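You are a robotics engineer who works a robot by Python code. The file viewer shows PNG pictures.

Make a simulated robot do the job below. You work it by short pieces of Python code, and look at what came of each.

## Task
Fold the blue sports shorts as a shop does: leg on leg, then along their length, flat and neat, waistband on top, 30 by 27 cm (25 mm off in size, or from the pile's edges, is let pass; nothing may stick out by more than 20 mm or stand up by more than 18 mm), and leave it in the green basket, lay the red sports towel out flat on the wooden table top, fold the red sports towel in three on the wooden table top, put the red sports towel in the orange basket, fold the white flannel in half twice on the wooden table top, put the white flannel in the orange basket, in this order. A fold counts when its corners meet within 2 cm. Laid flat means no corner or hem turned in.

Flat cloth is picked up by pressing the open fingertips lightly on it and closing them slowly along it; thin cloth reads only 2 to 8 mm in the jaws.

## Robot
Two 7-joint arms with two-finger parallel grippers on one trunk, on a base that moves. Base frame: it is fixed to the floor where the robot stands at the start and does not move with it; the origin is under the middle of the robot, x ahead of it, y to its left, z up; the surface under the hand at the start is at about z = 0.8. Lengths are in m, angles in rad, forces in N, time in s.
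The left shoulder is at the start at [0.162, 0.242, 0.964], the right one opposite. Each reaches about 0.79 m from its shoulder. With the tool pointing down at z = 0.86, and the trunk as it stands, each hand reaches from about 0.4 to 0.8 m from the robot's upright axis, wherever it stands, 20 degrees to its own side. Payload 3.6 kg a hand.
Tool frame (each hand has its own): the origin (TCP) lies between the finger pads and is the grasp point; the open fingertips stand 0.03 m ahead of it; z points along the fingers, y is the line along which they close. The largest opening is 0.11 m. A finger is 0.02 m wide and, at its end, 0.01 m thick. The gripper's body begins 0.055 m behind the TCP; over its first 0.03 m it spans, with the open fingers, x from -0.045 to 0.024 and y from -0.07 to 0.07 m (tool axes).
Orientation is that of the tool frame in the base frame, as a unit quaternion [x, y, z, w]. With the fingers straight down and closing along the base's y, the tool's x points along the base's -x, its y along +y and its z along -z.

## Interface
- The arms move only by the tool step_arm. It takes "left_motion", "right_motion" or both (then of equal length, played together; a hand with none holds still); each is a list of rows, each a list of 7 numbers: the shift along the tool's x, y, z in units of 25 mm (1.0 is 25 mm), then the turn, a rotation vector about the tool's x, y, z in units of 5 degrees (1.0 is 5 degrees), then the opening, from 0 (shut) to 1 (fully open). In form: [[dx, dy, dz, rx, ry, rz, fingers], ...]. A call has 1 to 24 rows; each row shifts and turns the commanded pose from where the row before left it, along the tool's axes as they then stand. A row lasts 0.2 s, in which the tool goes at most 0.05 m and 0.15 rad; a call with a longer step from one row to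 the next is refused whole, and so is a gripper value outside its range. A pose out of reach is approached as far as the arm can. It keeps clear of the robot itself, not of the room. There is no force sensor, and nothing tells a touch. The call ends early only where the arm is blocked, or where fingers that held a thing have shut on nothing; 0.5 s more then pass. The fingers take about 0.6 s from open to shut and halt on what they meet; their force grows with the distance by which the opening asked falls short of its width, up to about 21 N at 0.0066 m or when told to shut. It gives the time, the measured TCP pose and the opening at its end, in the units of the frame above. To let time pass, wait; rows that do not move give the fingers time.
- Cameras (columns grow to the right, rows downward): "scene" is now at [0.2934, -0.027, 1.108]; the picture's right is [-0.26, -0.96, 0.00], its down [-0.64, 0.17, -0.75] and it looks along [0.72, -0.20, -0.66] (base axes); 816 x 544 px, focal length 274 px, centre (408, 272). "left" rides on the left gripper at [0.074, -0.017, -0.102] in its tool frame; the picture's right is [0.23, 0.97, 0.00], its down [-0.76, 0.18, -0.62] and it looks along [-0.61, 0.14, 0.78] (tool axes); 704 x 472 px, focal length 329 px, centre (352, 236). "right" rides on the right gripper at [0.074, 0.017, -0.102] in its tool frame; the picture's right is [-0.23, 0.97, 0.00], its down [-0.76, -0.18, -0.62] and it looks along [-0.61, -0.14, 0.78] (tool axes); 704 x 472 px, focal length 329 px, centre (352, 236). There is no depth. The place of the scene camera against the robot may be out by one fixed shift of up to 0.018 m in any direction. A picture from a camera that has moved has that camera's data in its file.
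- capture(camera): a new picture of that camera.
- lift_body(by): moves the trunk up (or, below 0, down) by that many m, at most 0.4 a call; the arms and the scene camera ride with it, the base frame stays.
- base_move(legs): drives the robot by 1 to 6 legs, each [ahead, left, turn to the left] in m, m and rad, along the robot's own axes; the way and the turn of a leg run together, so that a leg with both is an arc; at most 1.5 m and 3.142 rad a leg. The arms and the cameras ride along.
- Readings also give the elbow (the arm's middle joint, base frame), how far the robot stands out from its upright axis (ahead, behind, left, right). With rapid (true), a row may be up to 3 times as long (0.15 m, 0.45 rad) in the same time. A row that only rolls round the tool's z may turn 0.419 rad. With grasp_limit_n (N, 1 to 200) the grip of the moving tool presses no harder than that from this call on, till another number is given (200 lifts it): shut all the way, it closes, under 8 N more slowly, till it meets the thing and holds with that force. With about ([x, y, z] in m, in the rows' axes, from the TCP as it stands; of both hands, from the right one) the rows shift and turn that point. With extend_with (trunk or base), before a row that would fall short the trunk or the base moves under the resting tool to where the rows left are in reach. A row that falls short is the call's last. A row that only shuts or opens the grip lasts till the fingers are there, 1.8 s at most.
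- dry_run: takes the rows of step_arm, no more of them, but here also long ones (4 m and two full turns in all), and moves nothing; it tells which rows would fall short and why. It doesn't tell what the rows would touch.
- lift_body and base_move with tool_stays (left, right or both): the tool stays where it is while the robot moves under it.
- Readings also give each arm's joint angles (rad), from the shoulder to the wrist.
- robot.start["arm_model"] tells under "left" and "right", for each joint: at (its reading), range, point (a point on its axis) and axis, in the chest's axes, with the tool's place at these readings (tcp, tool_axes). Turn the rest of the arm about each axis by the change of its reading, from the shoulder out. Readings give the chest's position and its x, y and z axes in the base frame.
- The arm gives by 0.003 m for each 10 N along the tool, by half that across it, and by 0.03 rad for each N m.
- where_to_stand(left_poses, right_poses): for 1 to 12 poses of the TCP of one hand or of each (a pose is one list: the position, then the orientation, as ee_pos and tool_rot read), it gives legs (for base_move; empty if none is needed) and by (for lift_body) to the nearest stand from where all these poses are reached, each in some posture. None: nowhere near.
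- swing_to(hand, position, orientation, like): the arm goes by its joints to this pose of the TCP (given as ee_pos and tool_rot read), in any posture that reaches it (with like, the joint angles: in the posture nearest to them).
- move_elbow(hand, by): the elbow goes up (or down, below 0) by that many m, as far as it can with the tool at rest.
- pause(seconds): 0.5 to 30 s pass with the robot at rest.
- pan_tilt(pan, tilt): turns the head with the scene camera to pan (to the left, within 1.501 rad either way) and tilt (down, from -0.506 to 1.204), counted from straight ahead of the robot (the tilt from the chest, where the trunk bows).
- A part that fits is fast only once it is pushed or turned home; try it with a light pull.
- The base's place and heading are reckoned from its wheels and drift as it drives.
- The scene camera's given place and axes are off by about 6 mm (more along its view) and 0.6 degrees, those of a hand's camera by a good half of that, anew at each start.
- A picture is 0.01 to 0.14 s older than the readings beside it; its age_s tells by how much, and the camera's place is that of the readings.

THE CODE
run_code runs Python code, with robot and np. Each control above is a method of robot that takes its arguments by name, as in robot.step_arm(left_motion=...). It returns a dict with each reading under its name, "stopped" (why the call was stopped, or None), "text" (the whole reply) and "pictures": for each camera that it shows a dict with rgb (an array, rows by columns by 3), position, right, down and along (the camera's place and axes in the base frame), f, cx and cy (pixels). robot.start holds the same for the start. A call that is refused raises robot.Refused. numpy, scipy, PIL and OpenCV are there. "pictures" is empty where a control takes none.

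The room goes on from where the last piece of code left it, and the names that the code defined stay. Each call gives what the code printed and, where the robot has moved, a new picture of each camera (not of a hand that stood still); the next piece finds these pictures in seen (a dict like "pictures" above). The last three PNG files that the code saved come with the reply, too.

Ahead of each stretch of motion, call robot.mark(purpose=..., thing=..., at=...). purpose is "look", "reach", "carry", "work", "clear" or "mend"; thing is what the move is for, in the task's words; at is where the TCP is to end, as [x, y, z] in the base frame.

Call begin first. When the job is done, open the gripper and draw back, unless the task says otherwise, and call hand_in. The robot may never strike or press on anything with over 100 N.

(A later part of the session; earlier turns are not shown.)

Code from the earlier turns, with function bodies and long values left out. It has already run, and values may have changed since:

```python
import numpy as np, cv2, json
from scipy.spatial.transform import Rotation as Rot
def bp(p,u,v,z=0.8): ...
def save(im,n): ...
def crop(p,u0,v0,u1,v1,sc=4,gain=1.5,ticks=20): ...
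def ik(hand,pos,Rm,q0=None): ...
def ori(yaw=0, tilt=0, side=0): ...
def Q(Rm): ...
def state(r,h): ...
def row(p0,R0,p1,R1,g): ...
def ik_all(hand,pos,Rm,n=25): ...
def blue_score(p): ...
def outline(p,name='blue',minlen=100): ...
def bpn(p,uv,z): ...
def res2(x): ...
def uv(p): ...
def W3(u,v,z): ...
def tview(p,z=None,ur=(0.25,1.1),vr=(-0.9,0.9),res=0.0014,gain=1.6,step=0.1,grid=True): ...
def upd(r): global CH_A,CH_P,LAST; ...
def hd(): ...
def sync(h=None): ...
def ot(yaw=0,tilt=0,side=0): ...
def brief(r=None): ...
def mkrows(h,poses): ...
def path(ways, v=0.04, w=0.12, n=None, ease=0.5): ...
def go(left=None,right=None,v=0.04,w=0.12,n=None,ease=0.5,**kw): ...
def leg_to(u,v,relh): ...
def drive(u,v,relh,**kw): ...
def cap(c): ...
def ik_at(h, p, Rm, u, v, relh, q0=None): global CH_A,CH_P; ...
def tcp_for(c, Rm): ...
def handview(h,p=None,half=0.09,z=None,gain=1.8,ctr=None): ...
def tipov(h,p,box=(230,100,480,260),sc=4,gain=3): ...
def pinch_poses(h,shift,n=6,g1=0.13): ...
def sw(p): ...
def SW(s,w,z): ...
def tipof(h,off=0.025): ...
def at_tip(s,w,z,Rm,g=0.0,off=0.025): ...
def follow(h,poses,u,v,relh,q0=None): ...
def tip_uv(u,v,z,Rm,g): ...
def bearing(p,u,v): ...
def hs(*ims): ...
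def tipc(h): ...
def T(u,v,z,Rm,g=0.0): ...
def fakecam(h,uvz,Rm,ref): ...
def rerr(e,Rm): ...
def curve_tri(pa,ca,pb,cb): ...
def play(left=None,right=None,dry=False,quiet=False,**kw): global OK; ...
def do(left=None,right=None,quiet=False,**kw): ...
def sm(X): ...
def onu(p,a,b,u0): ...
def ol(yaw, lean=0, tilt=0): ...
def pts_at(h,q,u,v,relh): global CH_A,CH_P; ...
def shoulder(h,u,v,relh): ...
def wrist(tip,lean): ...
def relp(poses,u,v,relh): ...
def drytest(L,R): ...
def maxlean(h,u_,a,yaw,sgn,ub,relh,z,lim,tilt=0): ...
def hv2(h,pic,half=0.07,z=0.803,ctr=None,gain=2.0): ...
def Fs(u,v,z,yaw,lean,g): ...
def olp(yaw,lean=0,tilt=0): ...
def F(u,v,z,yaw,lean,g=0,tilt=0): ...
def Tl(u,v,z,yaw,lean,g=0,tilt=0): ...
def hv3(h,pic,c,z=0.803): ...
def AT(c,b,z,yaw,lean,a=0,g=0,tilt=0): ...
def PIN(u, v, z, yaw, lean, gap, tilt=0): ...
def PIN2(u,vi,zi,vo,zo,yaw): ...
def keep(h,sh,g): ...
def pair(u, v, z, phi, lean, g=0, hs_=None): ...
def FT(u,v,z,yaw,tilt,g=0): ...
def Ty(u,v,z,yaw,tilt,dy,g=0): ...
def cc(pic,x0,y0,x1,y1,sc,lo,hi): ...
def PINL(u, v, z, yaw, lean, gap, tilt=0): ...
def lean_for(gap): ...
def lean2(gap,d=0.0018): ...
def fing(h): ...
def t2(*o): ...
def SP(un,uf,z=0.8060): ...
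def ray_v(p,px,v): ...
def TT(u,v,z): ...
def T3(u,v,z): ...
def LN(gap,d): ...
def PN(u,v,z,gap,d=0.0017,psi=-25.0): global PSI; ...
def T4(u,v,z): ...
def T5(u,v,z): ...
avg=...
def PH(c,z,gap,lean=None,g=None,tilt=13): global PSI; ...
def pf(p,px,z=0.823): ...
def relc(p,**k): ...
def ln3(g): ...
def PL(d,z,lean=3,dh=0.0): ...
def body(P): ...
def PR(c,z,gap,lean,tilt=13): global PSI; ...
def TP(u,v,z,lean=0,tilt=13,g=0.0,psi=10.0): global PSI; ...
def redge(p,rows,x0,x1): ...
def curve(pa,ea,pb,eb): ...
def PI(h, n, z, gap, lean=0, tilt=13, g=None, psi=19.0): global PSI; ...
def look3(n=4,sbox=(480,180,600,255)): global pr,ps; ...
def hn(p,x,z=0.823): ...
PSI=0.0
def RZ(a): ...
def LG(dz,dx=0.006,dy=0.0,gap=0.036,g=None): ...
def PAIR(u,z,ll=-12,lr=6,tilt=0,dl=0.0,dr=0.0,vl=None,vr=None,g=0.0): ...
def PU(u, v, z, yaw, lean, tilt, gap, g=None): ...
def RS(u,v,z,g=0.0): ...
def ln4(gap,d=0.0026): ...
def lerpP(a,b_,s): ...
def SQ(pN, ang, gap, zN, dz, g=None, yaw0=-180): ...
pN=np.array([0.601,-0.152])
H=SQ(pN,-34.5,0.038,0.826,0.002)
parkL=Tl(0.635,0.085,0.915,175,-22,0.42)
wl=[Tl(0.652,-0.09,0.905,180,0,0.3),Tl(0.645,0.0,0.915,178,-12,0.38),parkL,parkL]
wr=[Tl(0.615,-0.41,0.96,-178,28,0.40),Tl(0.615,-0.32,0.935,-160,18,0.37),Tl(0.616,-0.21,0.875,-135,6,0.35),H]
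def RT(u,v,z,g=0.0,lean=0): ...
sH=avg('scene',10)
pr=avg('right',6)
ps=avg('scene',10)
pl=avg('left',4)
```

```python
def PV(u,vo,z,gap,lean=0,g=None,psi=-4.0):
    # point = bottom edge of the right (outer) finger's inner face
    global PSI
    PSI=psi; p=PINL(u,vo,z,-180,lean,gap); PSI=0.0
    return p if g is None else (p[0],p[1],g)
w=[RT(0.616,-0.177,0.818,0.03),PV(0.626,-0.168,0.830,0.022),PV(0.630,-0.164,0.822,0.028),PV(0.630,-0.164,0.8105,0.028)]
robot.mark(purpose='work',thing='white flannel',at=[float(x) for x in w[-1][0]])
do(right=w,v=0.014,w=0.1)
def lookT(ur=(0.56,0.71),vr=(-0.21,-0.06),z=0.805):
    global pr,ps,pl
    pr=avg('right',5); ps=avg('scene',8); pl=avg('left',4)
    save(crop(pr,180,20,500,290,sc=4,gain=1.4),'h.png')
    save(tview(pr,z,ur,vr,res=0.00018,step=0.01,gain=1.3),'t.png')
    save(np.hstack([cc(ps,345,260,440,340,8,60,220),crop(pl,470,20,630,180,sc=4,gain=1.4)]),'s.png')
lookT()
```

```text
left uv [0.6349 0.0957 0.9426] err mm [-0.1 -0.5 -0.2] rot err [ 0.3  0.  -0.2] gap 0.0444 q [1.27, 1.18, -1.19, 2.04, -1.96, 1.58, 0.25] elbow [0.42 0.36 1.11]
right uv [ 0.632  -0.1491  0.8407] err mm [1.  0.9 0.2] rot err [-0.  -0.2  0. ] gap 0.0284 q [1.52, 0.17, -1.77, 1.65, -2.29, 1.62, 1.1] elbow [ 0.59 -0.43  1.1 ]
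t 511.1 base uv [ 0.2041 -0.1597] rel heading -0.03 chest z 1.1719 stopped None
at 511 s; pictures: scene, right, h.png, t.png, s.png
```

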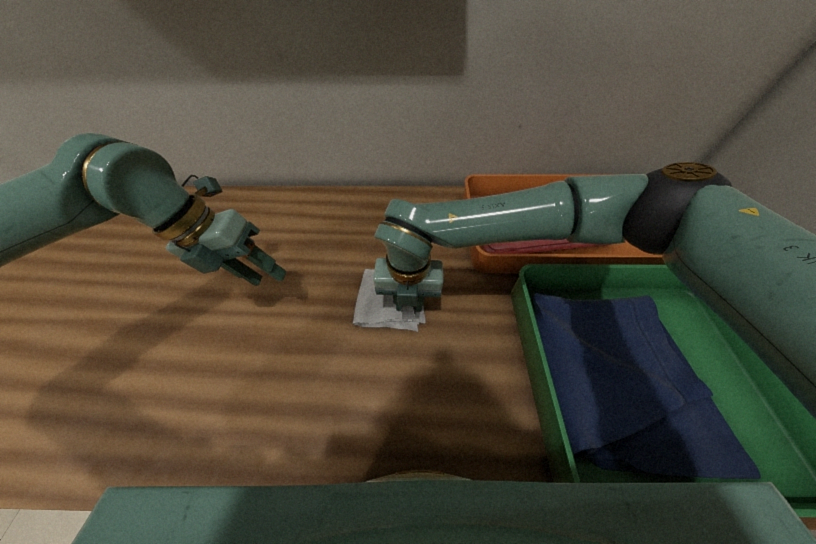

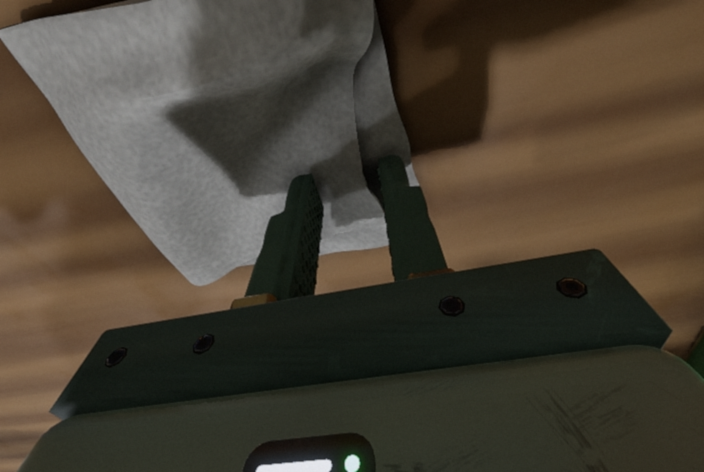

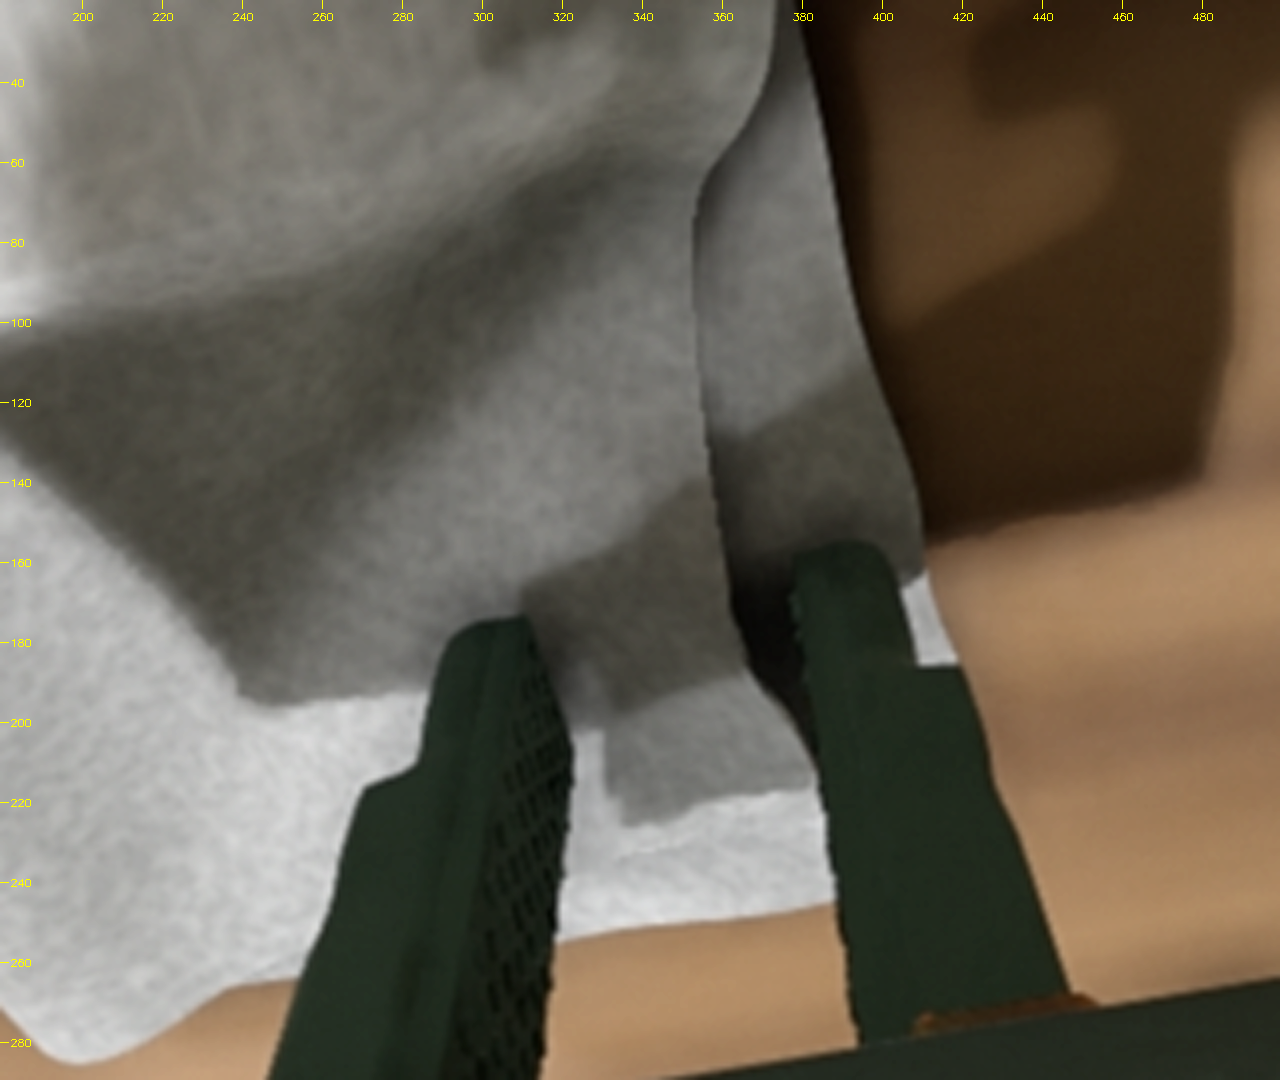

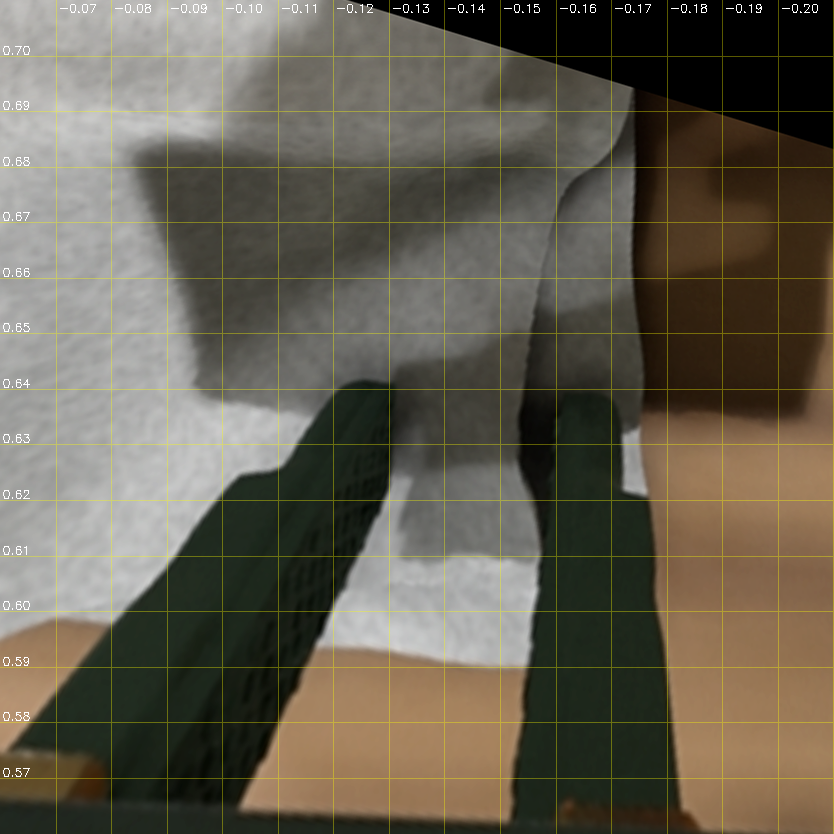

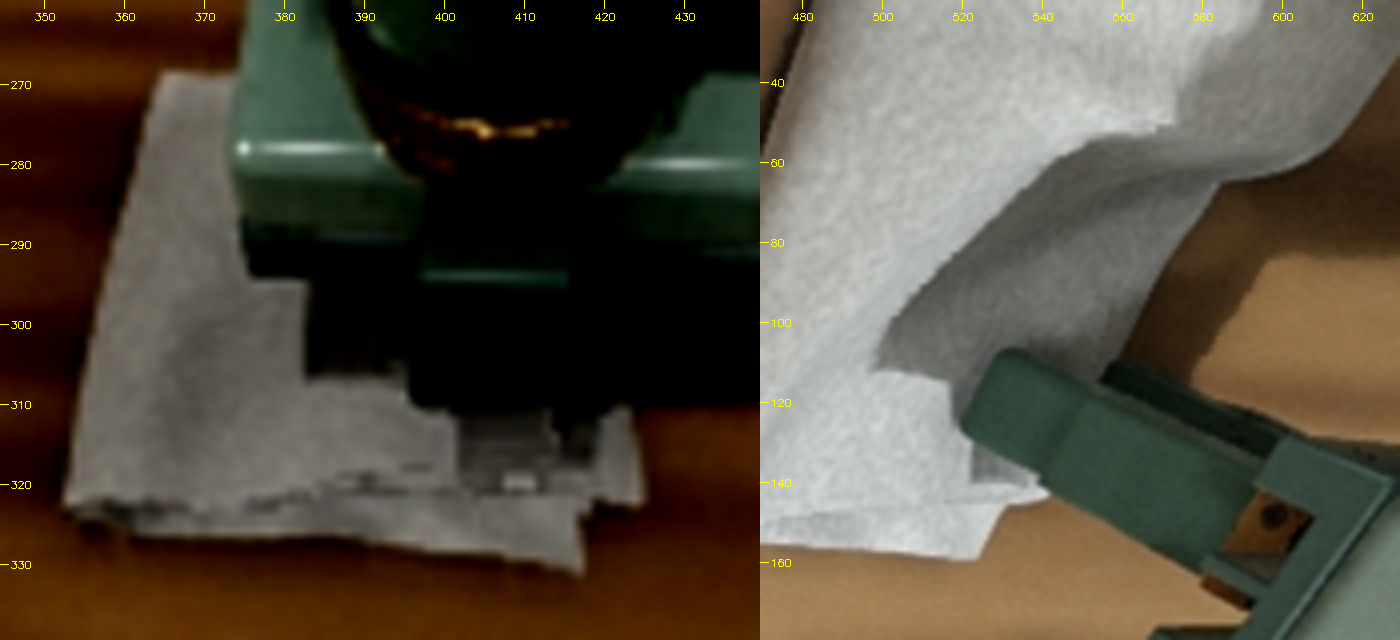

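```python
rows=[PV(0.630,-0.164,0.8088,0.028),PV(0.630,-0.1635,0.8088,0.024),PV(0.630,-0.163,0.8088,0.020),PV(0.630,-0.1615,0.8088,0.016),PV(0.630,-0.158,0.8088,0.0125),PV(0.630,-0.154,0.8088,0.007,g=0.0),PV(0.630,-0.151,0.8088,0.002,g=0.0),PV(0.630,-0.151,0.8088,0.002,g=0.0)]
play(right=rows)
lookT()
```

```text
left uv [0.6348 0.0958 0.9425] err mm [-0.2 -0.5 -0.3] rot err [ 0.3  0.  -0.2] gap 0.0444 q [1.27, 1.18, -1.19, 2.04, -1.96, 1.58, 0.25] elbow [0.42 0.36 1.11]
right uv [ 0.631  -0.1495  0.8402] err mm [0.9 0.5 1.4] rot err [-0.  -0.2  0. ] gap 0.0038 q [1.52, 0.18, -1.77, 1.65, -2.29, 1.62, 1.11] elbow [ 0.59 -0.43  1.1 ]
t 513.1 base uv [ 0.2041 -0.1597] rel heading -0.03 chest z 1.1719 stopped None
at 513 s; pictures: scene, right, h.png, t.png, s.png
```

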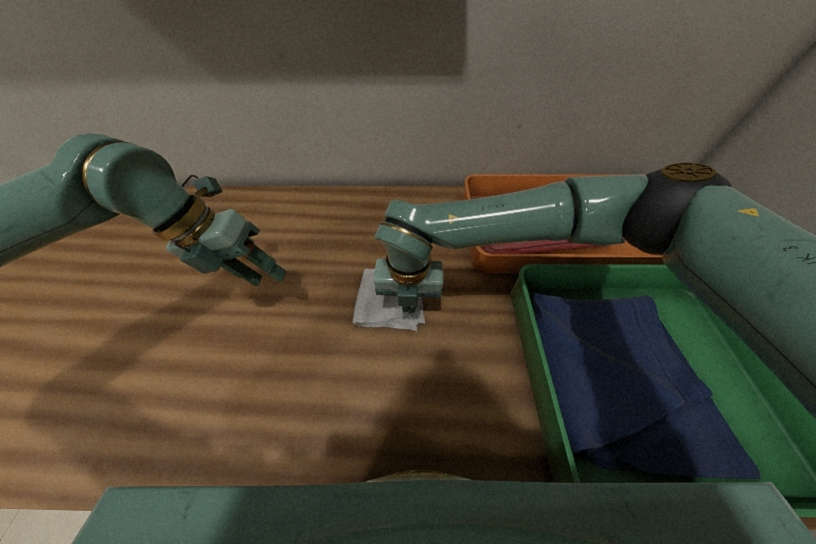

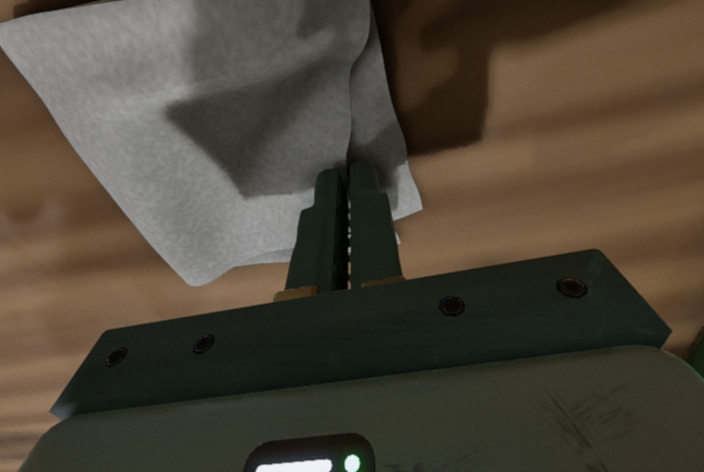

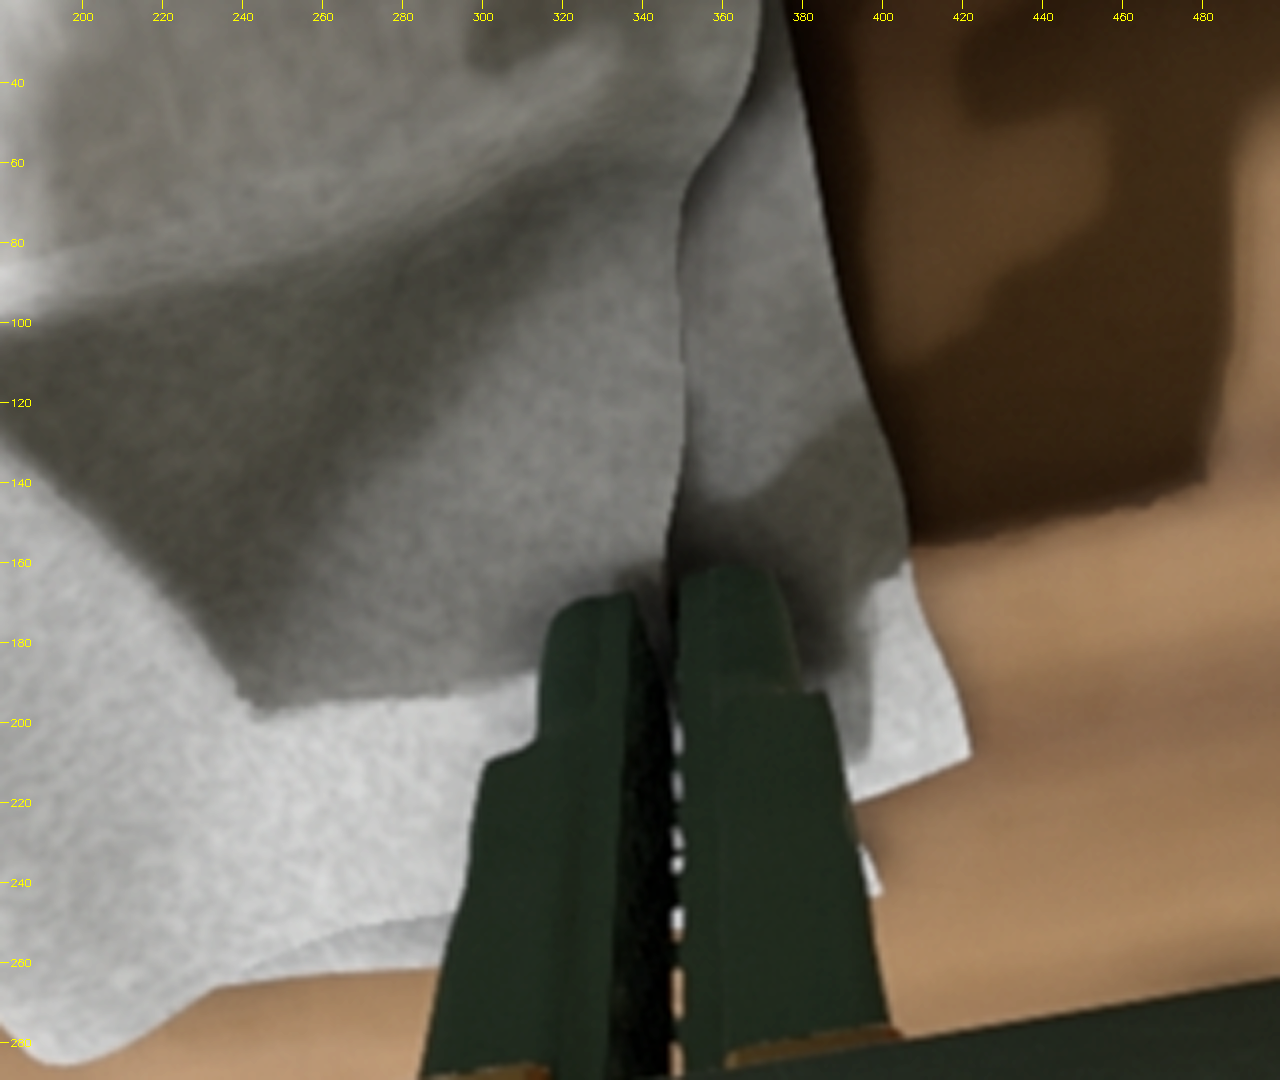

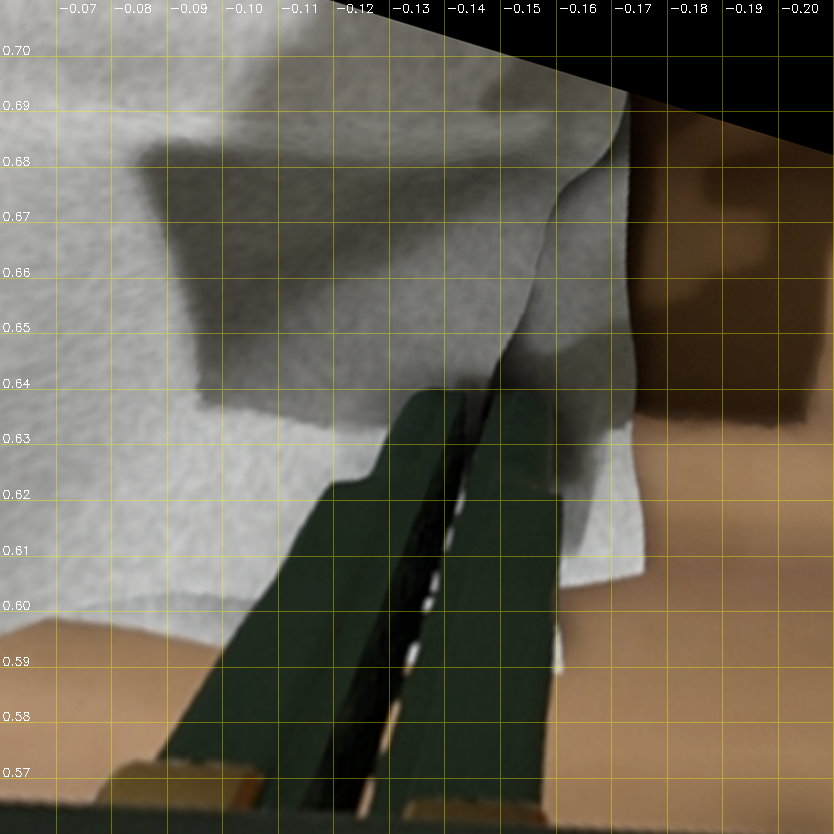

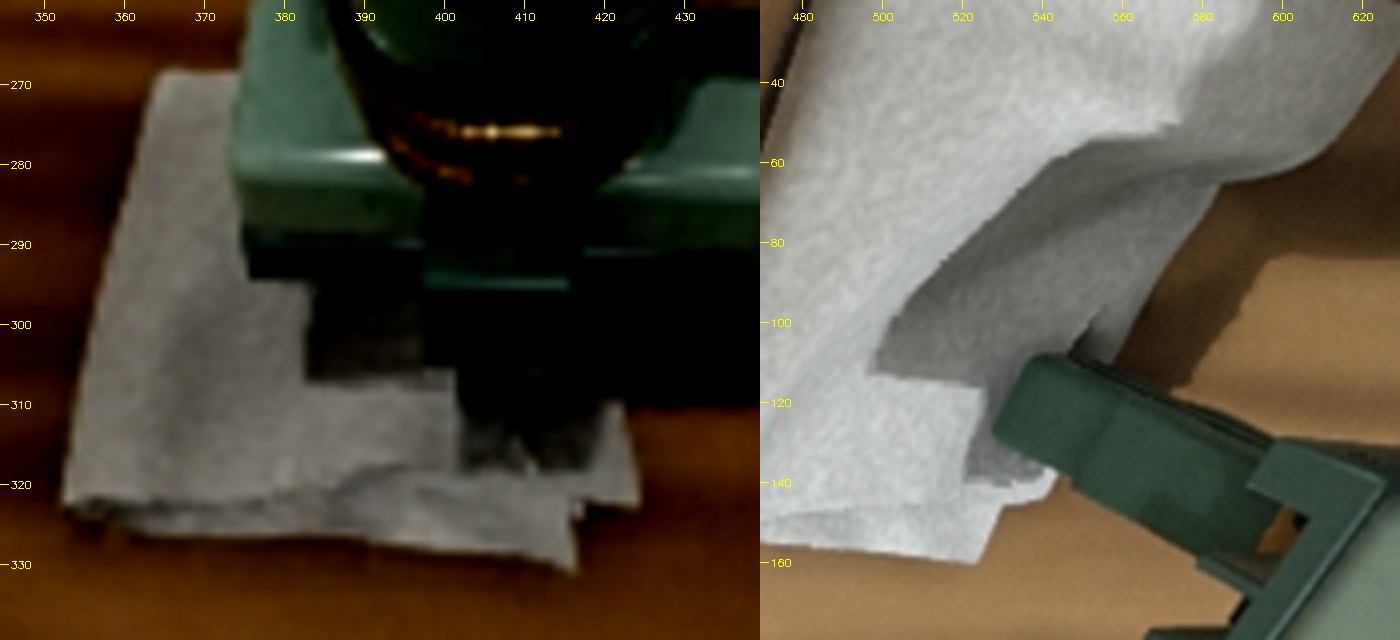

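```python
import inspect
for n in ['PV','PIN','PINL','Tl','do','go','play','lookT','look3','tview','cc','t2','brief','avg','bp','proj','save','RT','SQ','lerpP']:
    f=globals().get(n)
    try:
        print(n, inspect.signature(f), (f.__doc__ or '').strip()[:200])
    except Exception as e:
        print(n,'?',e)
brief()
pr=avg('right',3); ps=avg('scene',3)
from PIL import Image
Image.fromarray(np.clip(pr['rgb'],0,255).astype(np.uint8)).resize((1408,944),Image.LANCZOS).save('r.png')
Image.fromarray(np.clip(ps['rgb'],0,255).astype(np.uint8)).resize((1632,1088),Image.LANCZOS).save('s.png')
```

```text
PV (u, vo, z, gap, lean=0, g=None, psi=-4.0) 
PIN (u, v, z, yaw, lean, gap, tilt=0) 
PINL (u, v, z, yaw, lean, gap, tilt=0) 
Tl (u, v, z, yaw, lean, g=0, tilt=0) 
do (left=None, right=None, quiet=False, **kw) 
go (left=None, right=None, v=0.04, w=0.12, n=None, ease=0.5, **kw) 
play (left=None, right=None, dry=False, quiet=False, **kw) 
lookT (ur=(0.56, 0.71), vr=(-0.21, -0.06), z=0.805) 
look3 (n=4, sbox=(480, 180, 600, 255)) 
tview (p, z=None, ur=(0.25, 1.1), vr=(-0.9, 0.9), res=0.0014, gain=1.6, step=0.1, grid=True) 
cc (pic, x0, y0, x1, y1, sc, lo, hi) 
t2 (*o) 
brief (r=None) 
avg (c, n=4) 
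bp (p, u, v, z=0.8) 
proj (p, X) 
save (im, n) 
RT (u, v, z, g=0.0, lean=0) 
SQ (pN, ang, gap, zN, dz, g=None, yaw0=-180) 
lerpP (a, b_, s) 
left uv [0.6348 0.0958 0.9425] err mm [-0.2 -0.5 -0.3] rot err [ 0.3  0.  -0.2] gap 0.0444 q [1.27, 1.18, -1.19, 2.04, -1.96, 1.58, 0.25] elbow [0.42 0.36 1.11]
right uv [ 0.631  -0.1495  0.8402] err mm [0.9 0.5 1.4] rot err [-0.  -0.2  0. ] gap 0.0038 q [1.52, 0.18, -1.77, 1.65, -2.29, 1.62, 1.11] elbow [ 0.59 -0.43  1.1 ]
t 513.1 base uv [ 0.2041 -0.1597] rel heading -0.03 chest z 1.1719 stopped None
at 513 s; pictures: r.png, s.png
```

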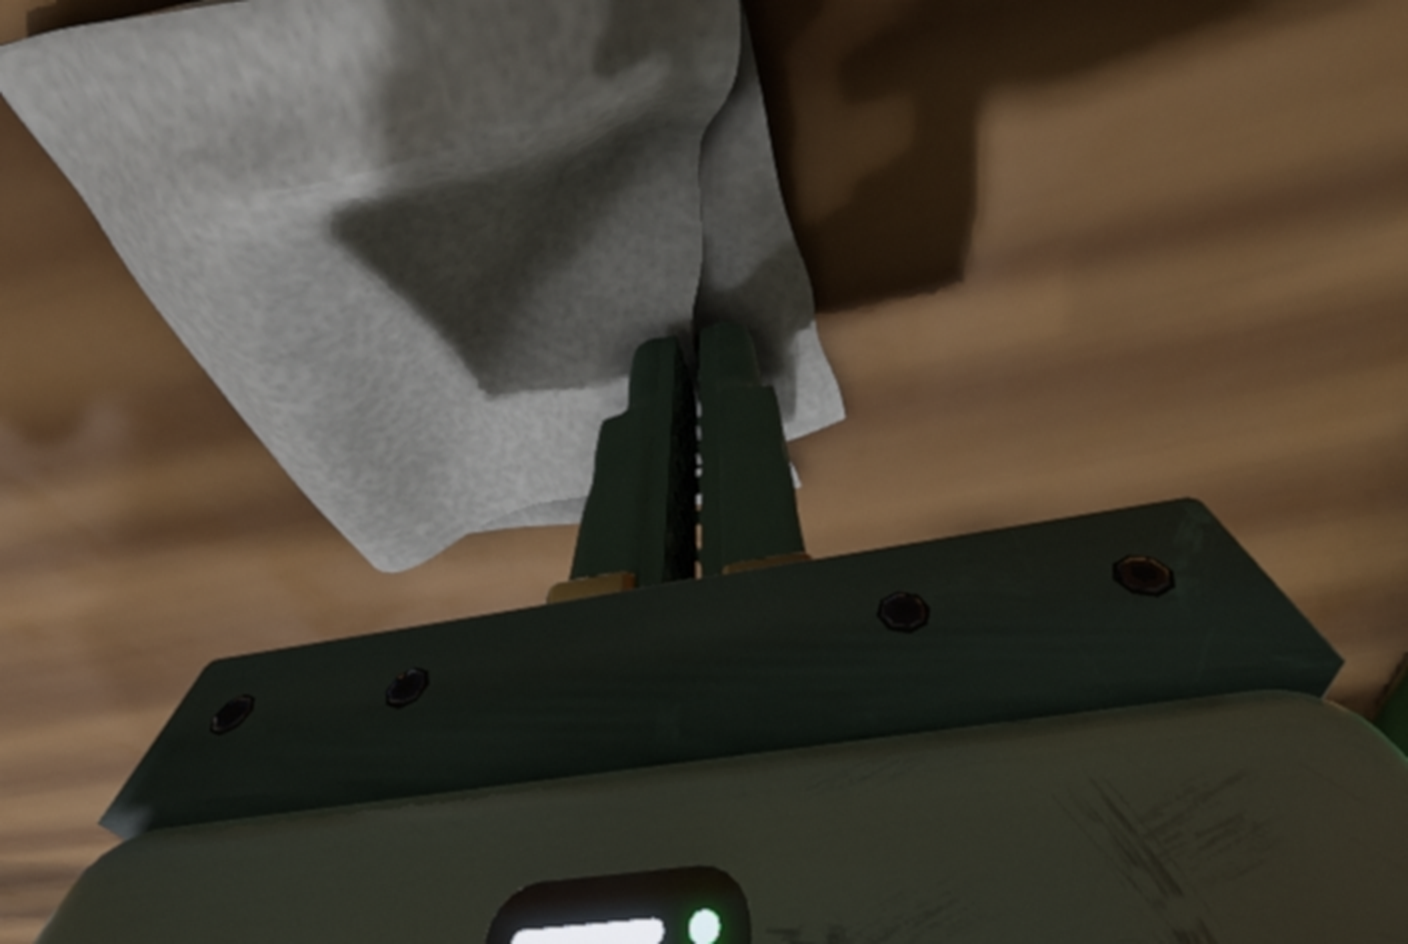

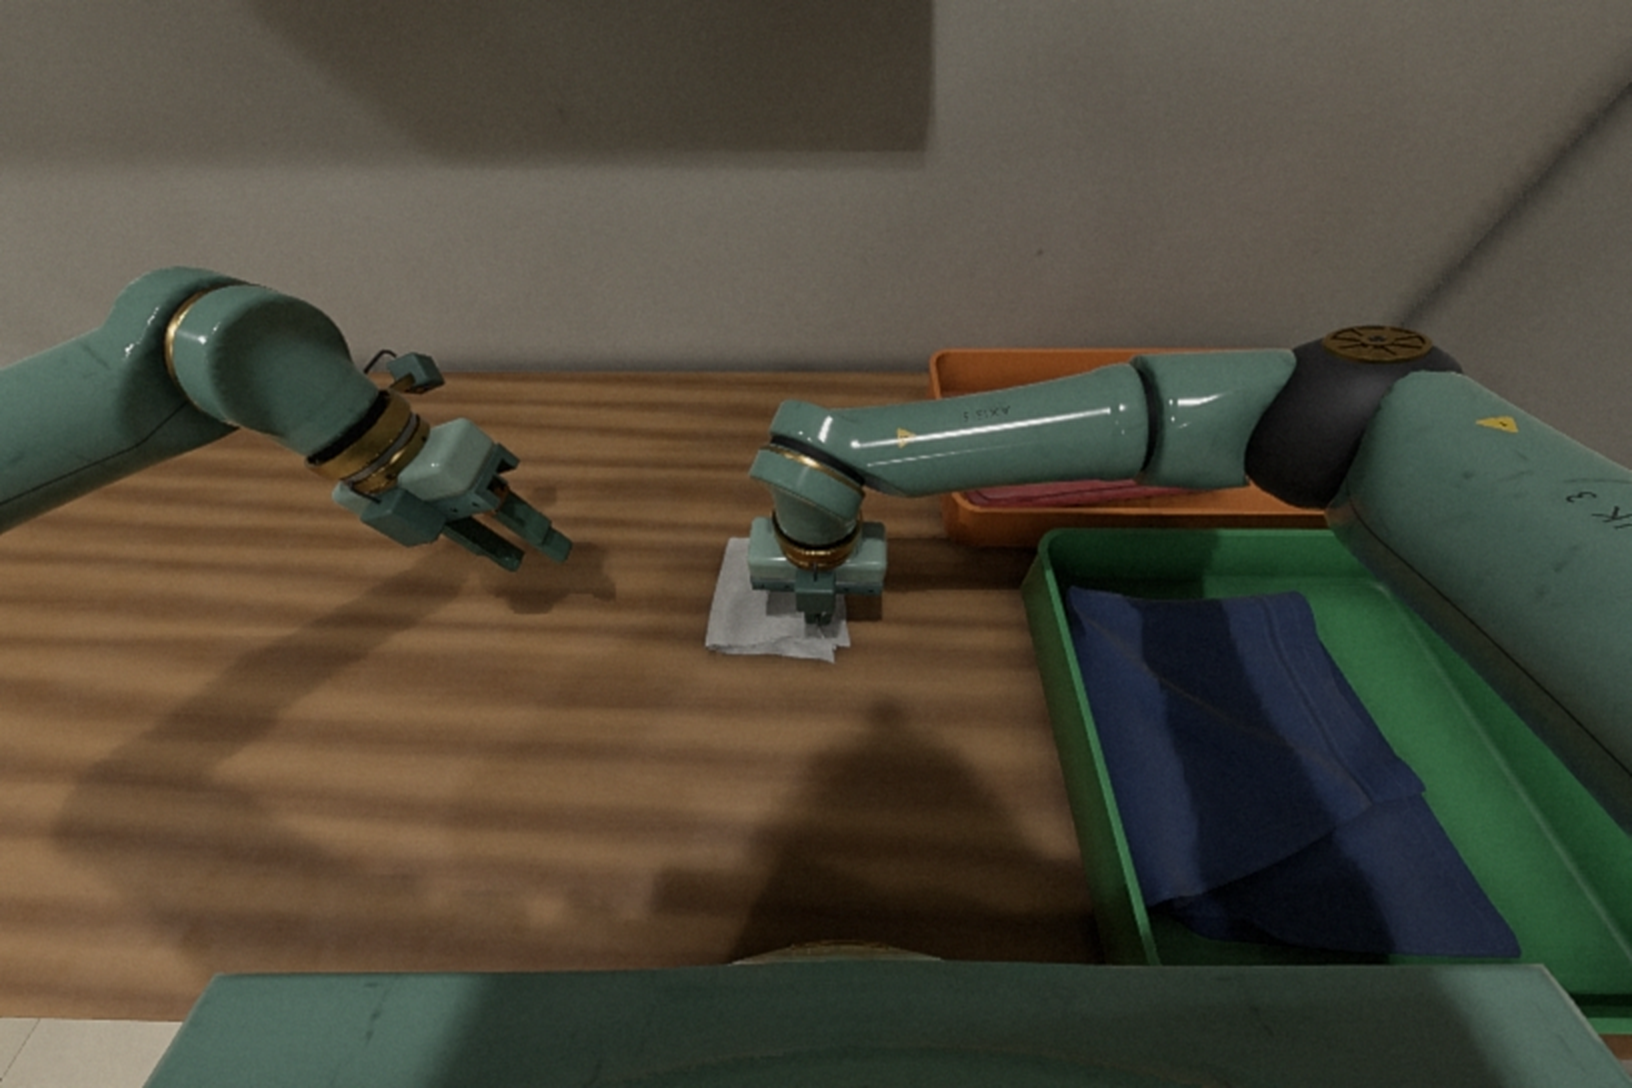

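```python
lookT()
```

```text
at 513 s; pictures: h.png, t.png, s.png
```

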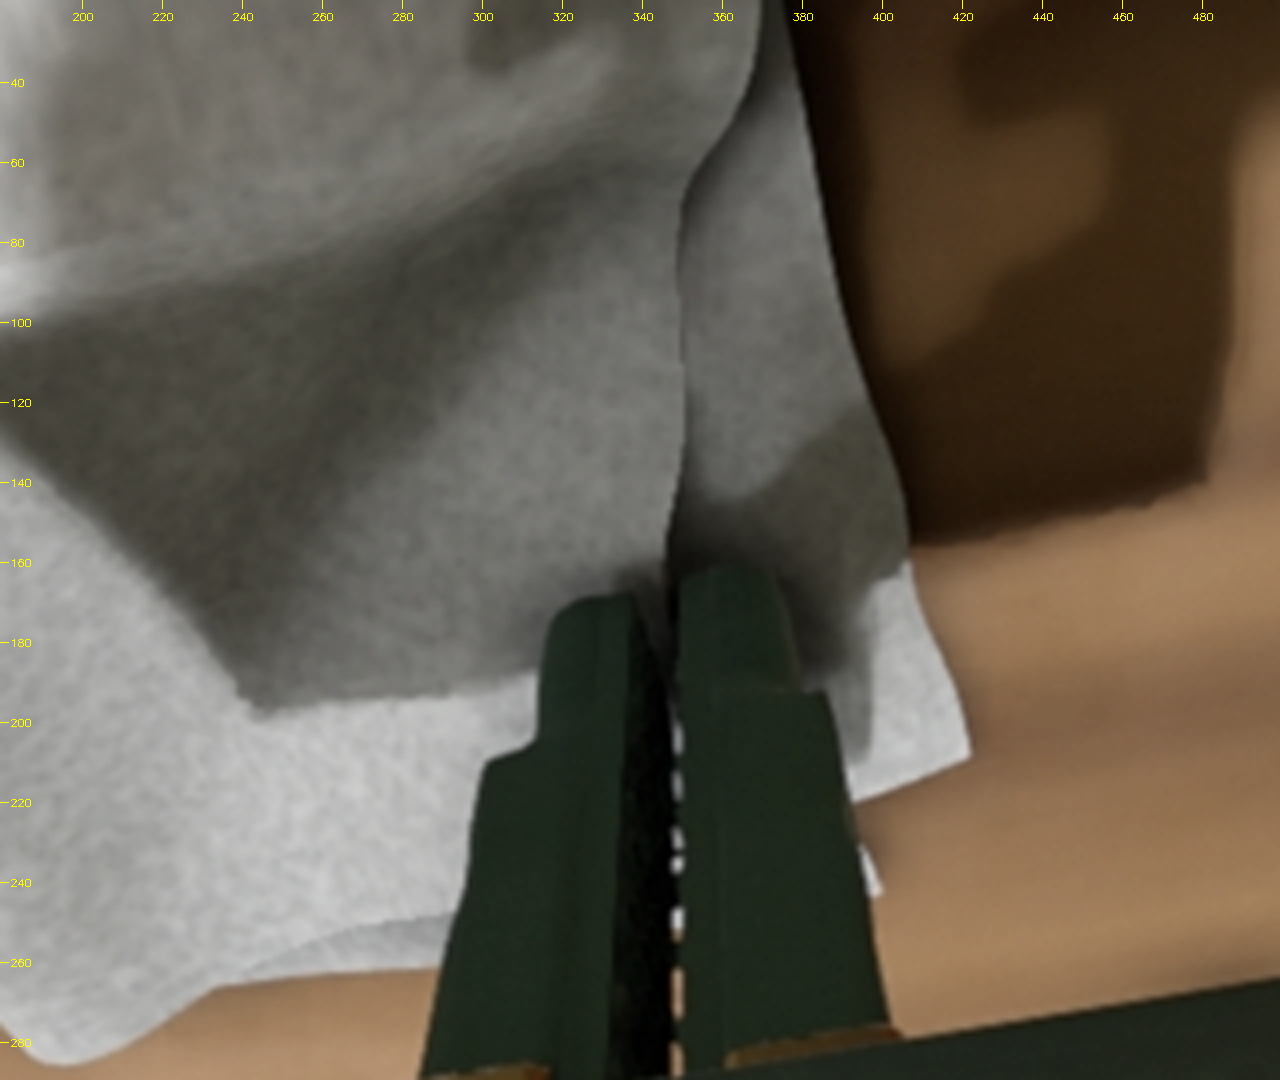

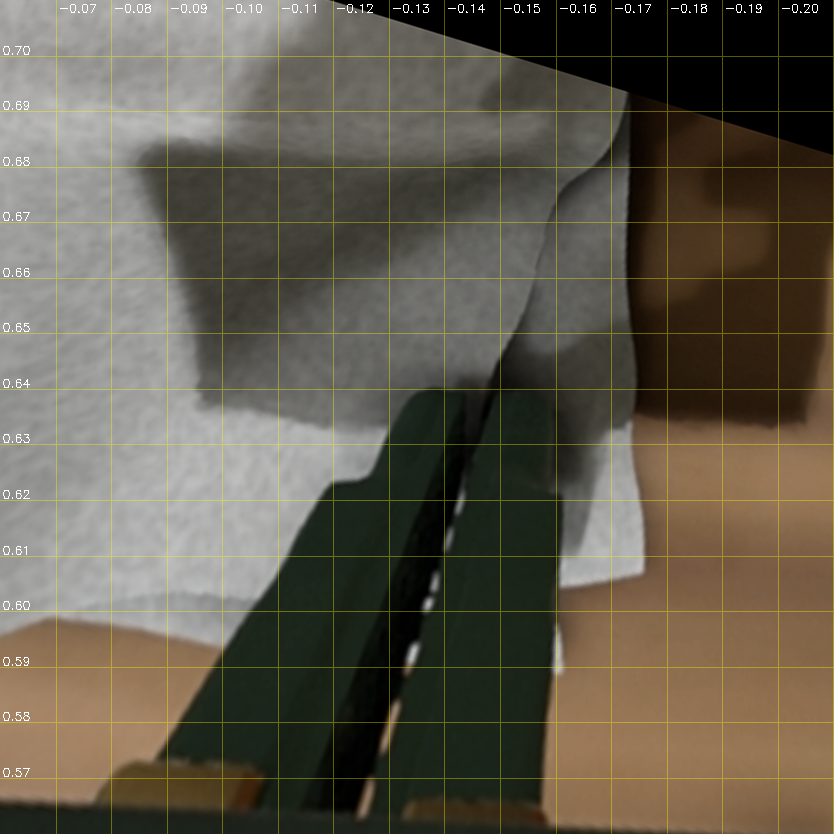

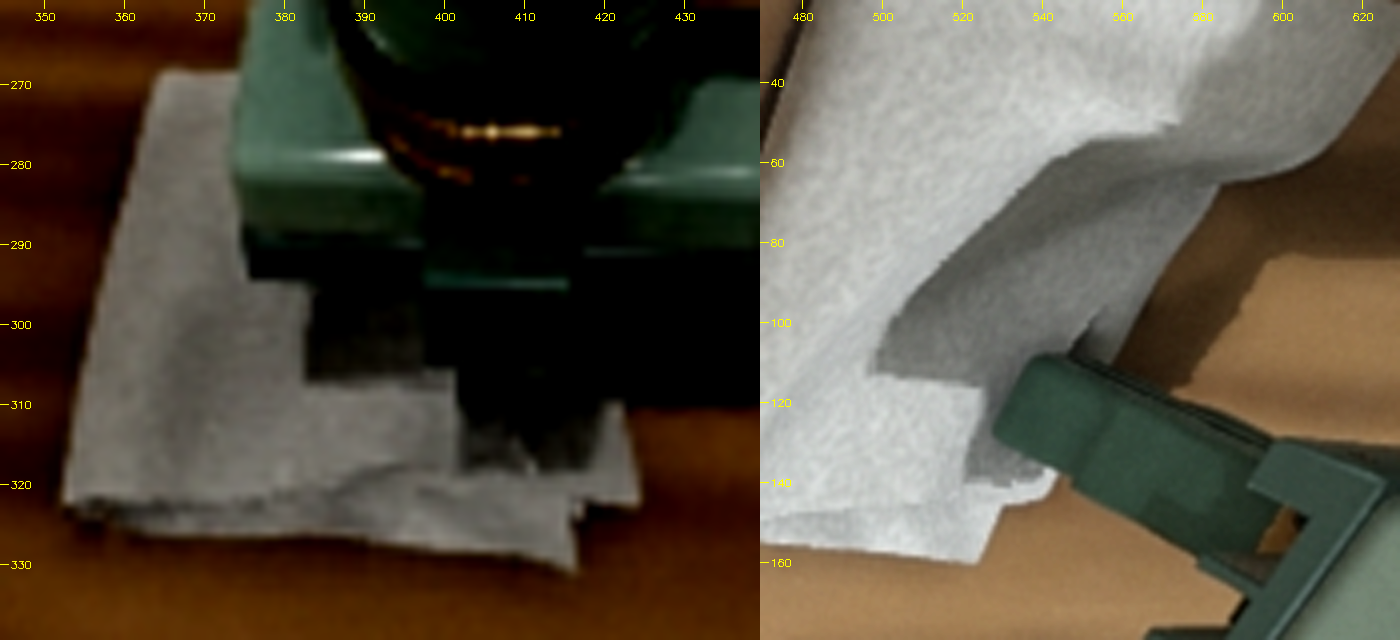

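```python
a=PV(0.628,-0.152,0.820,0.002,g=0.0)
b=PV(0.621,-0.160,0.829,0.002,g=0.0)
robot.mark(purpose='mend',thing='white flannel',at=[float(x) for x in b[0]])
do(right=[a,b],v=0.006)
lookT()
```

```text
left uv [0.6349 0.0957 0.9426] err mm [-0.1 -0.5 -0.2] rot err [ 0.3  0.  -0.2] gap 0.0444 q [1.27, 1.18, -1.19, 2.04, -1.96, 1.58, 0.25] elbow [0.42 0.36 1.11]
right uv [ 0.6216 -0.1587  0.8597] err mm [0.6 0.3 0.7] rot err [ 0.1 -0.2  0. ] gap 0.0018 q [1.56, 0.22, -1.76, 1.74, -2.28, 1.66, 1.13] elbow [ 0.59 -0.44  1.11]
t 514.4 base uv [ 0.2041 -0.1597] rel heading -0.03 chest z 1.1719 stopped None
at 514 s; pictures: scene, right, h.png, t.png, s.png
```

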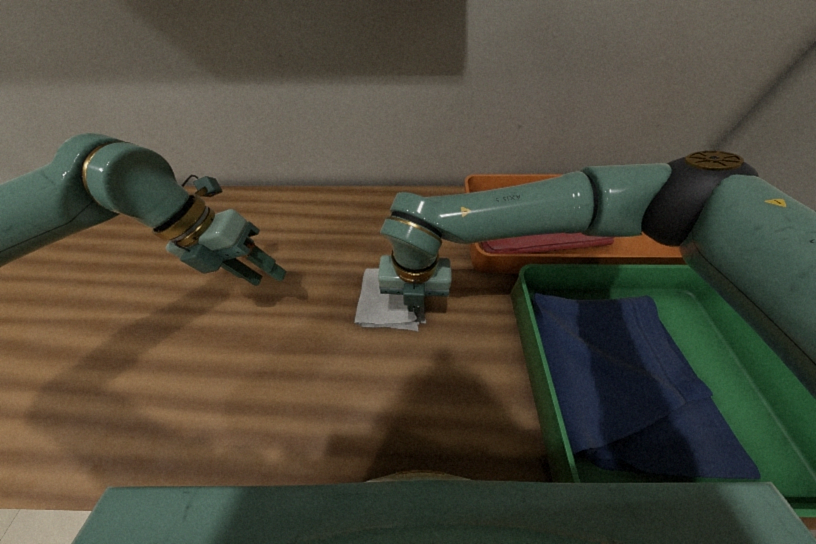

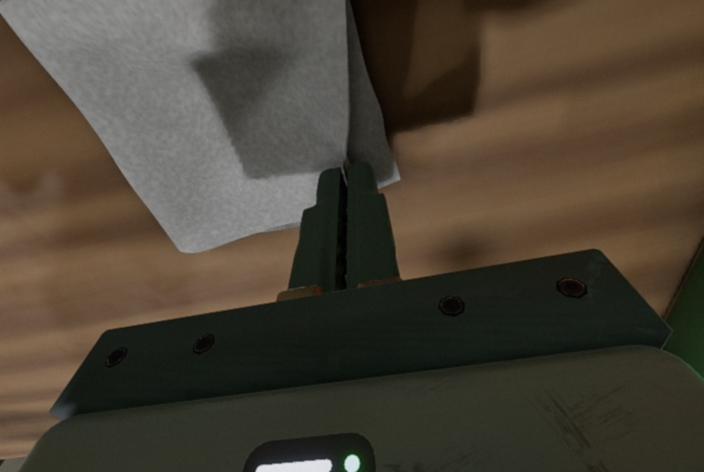

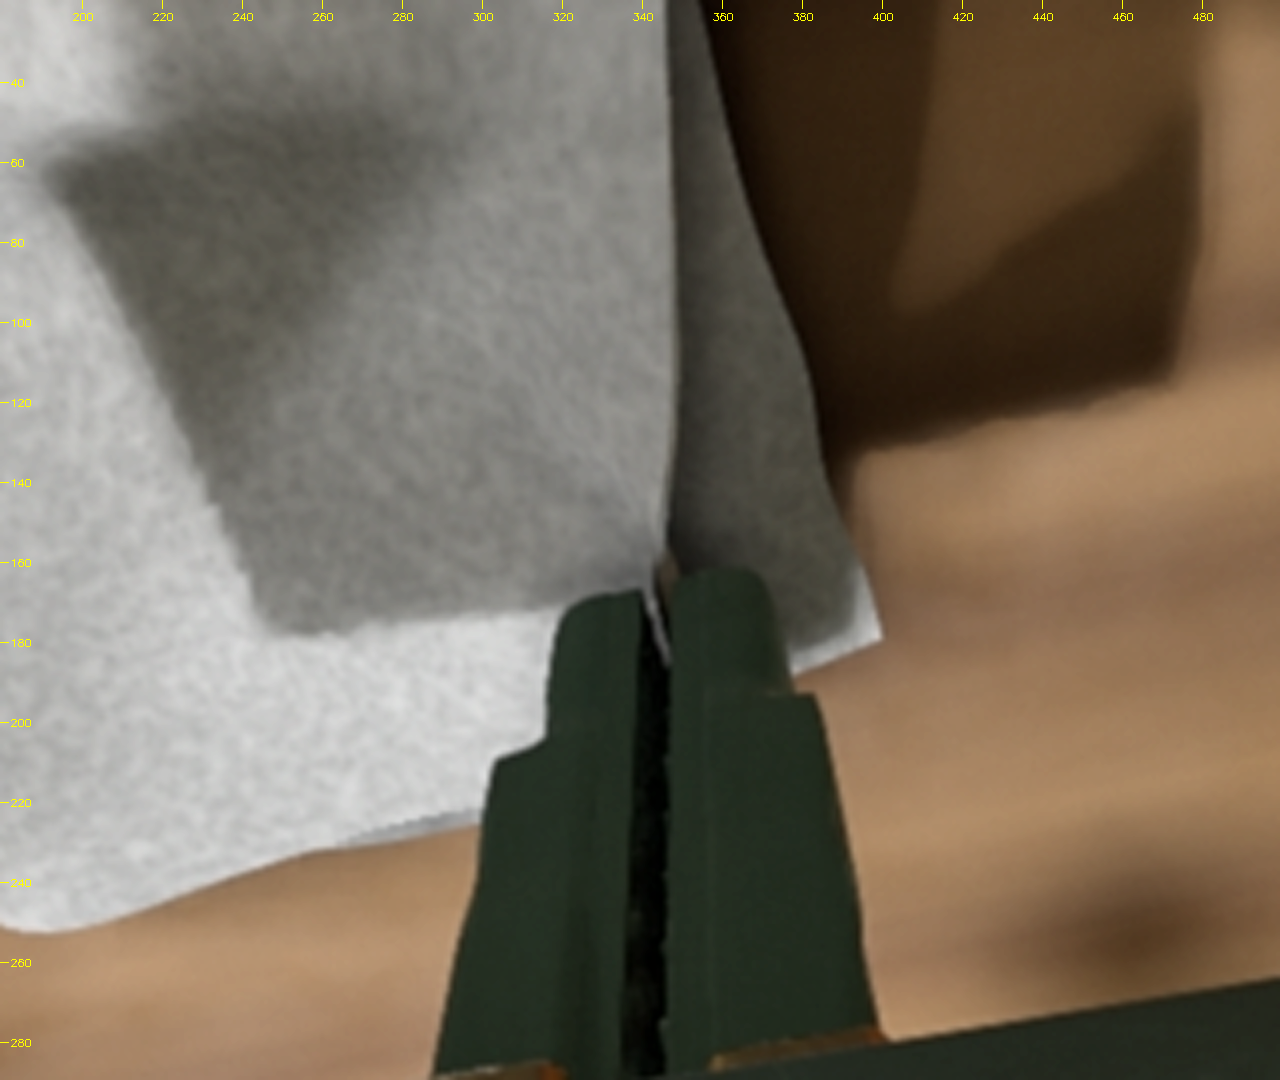

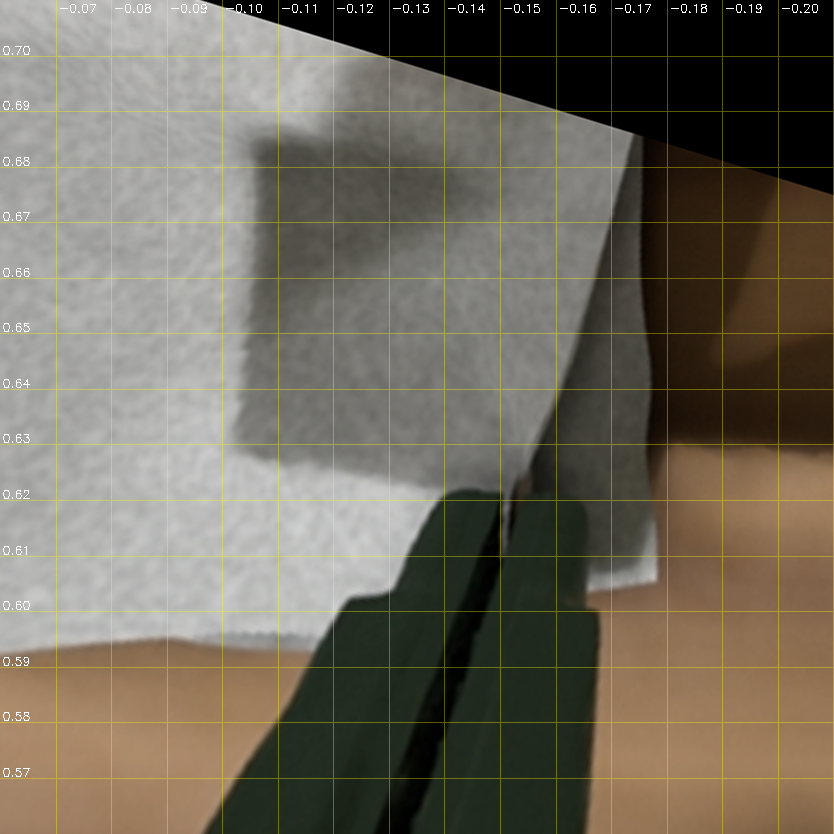

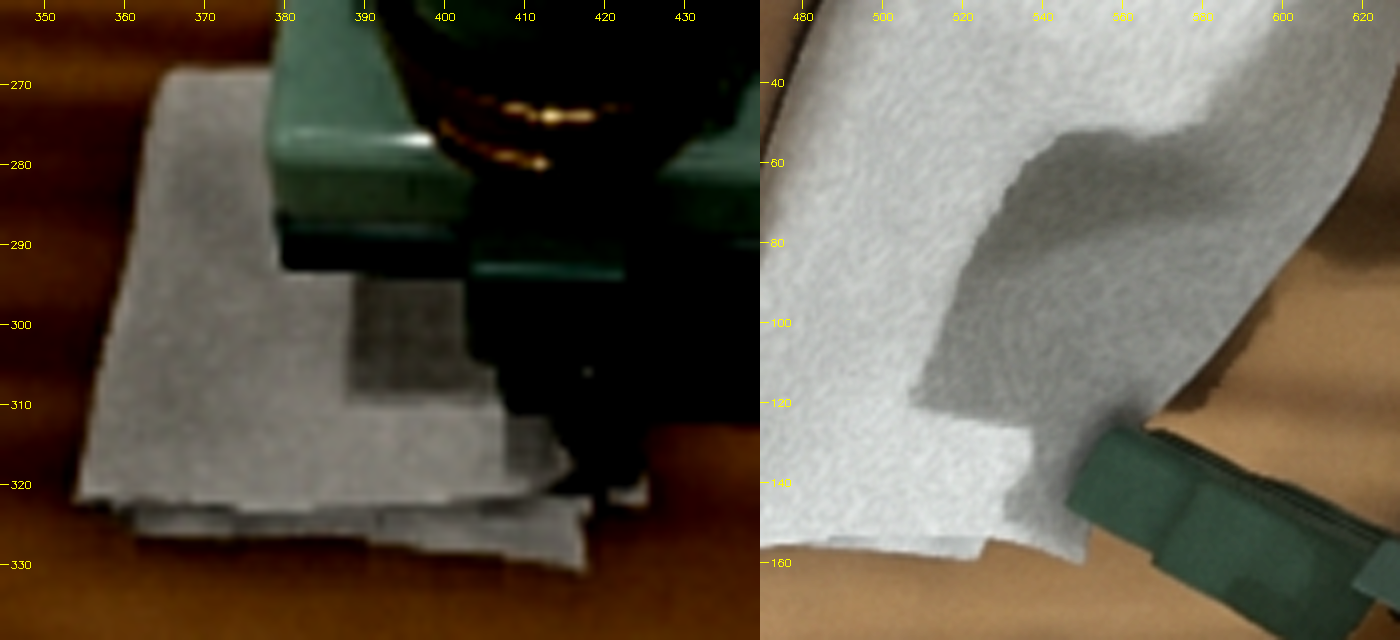

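```python
print('top',t2((ps,416.2,317.3),(pl,551,160)))
print('second',t2((ps,417.5,330.8),(pl,524,159)))
for z in (0.801,0.804):
    print(z,'third r',uv(bp(pr,400,179.5,z)).round(4),'third s',uv(bp(ps,425.5,322.5,z)).round(4),'second s',uv(bp(ps,417.5,330.8,z)).round(4),'bot s',uv(bp(ps,418.5,323.3,z)).round(4), 'second l', uv(bp(pl,524,159,z)).round(4))
save(cc(ps,385,300,440,340,20,10,200),'s.png')
save(crop(pl,400,0,704,200,sc=4,gain=1.3),'l.png')
```

```text
top (array([ 0.5979, -0.1624,  0.833 ]), [array([ 0.4, -0.7]), array([-1.5,  0.8])])
second (array([ 0.5838, -0.1651,  0.8031]), [array([ 0.4, -0.7]), array([-1.5,  0.8])])
0.801 third r [ 0.6034 -0.1778  0.801 ] third s [ 0.6005 -0.1805  0.801 ] second s [ 0.5833 -0.1642  0.801 ] bot s [ 0.599  -0.1666  0.801 ] second l [ 0.5835 -0.1695  0.801 ]
0.804 third r [ 0.6051 -0.1778  0.804 ] third s [ 0.5991 -0.1803  0.804 ] second s [ 0.582  -0.1641  0.804 ] bot s [ 0.5976 -0.1665  0.804 ] second l [ 0.5852 -0.1654  0.804 ]
at 514 s; pictures: s.png, l.png
```

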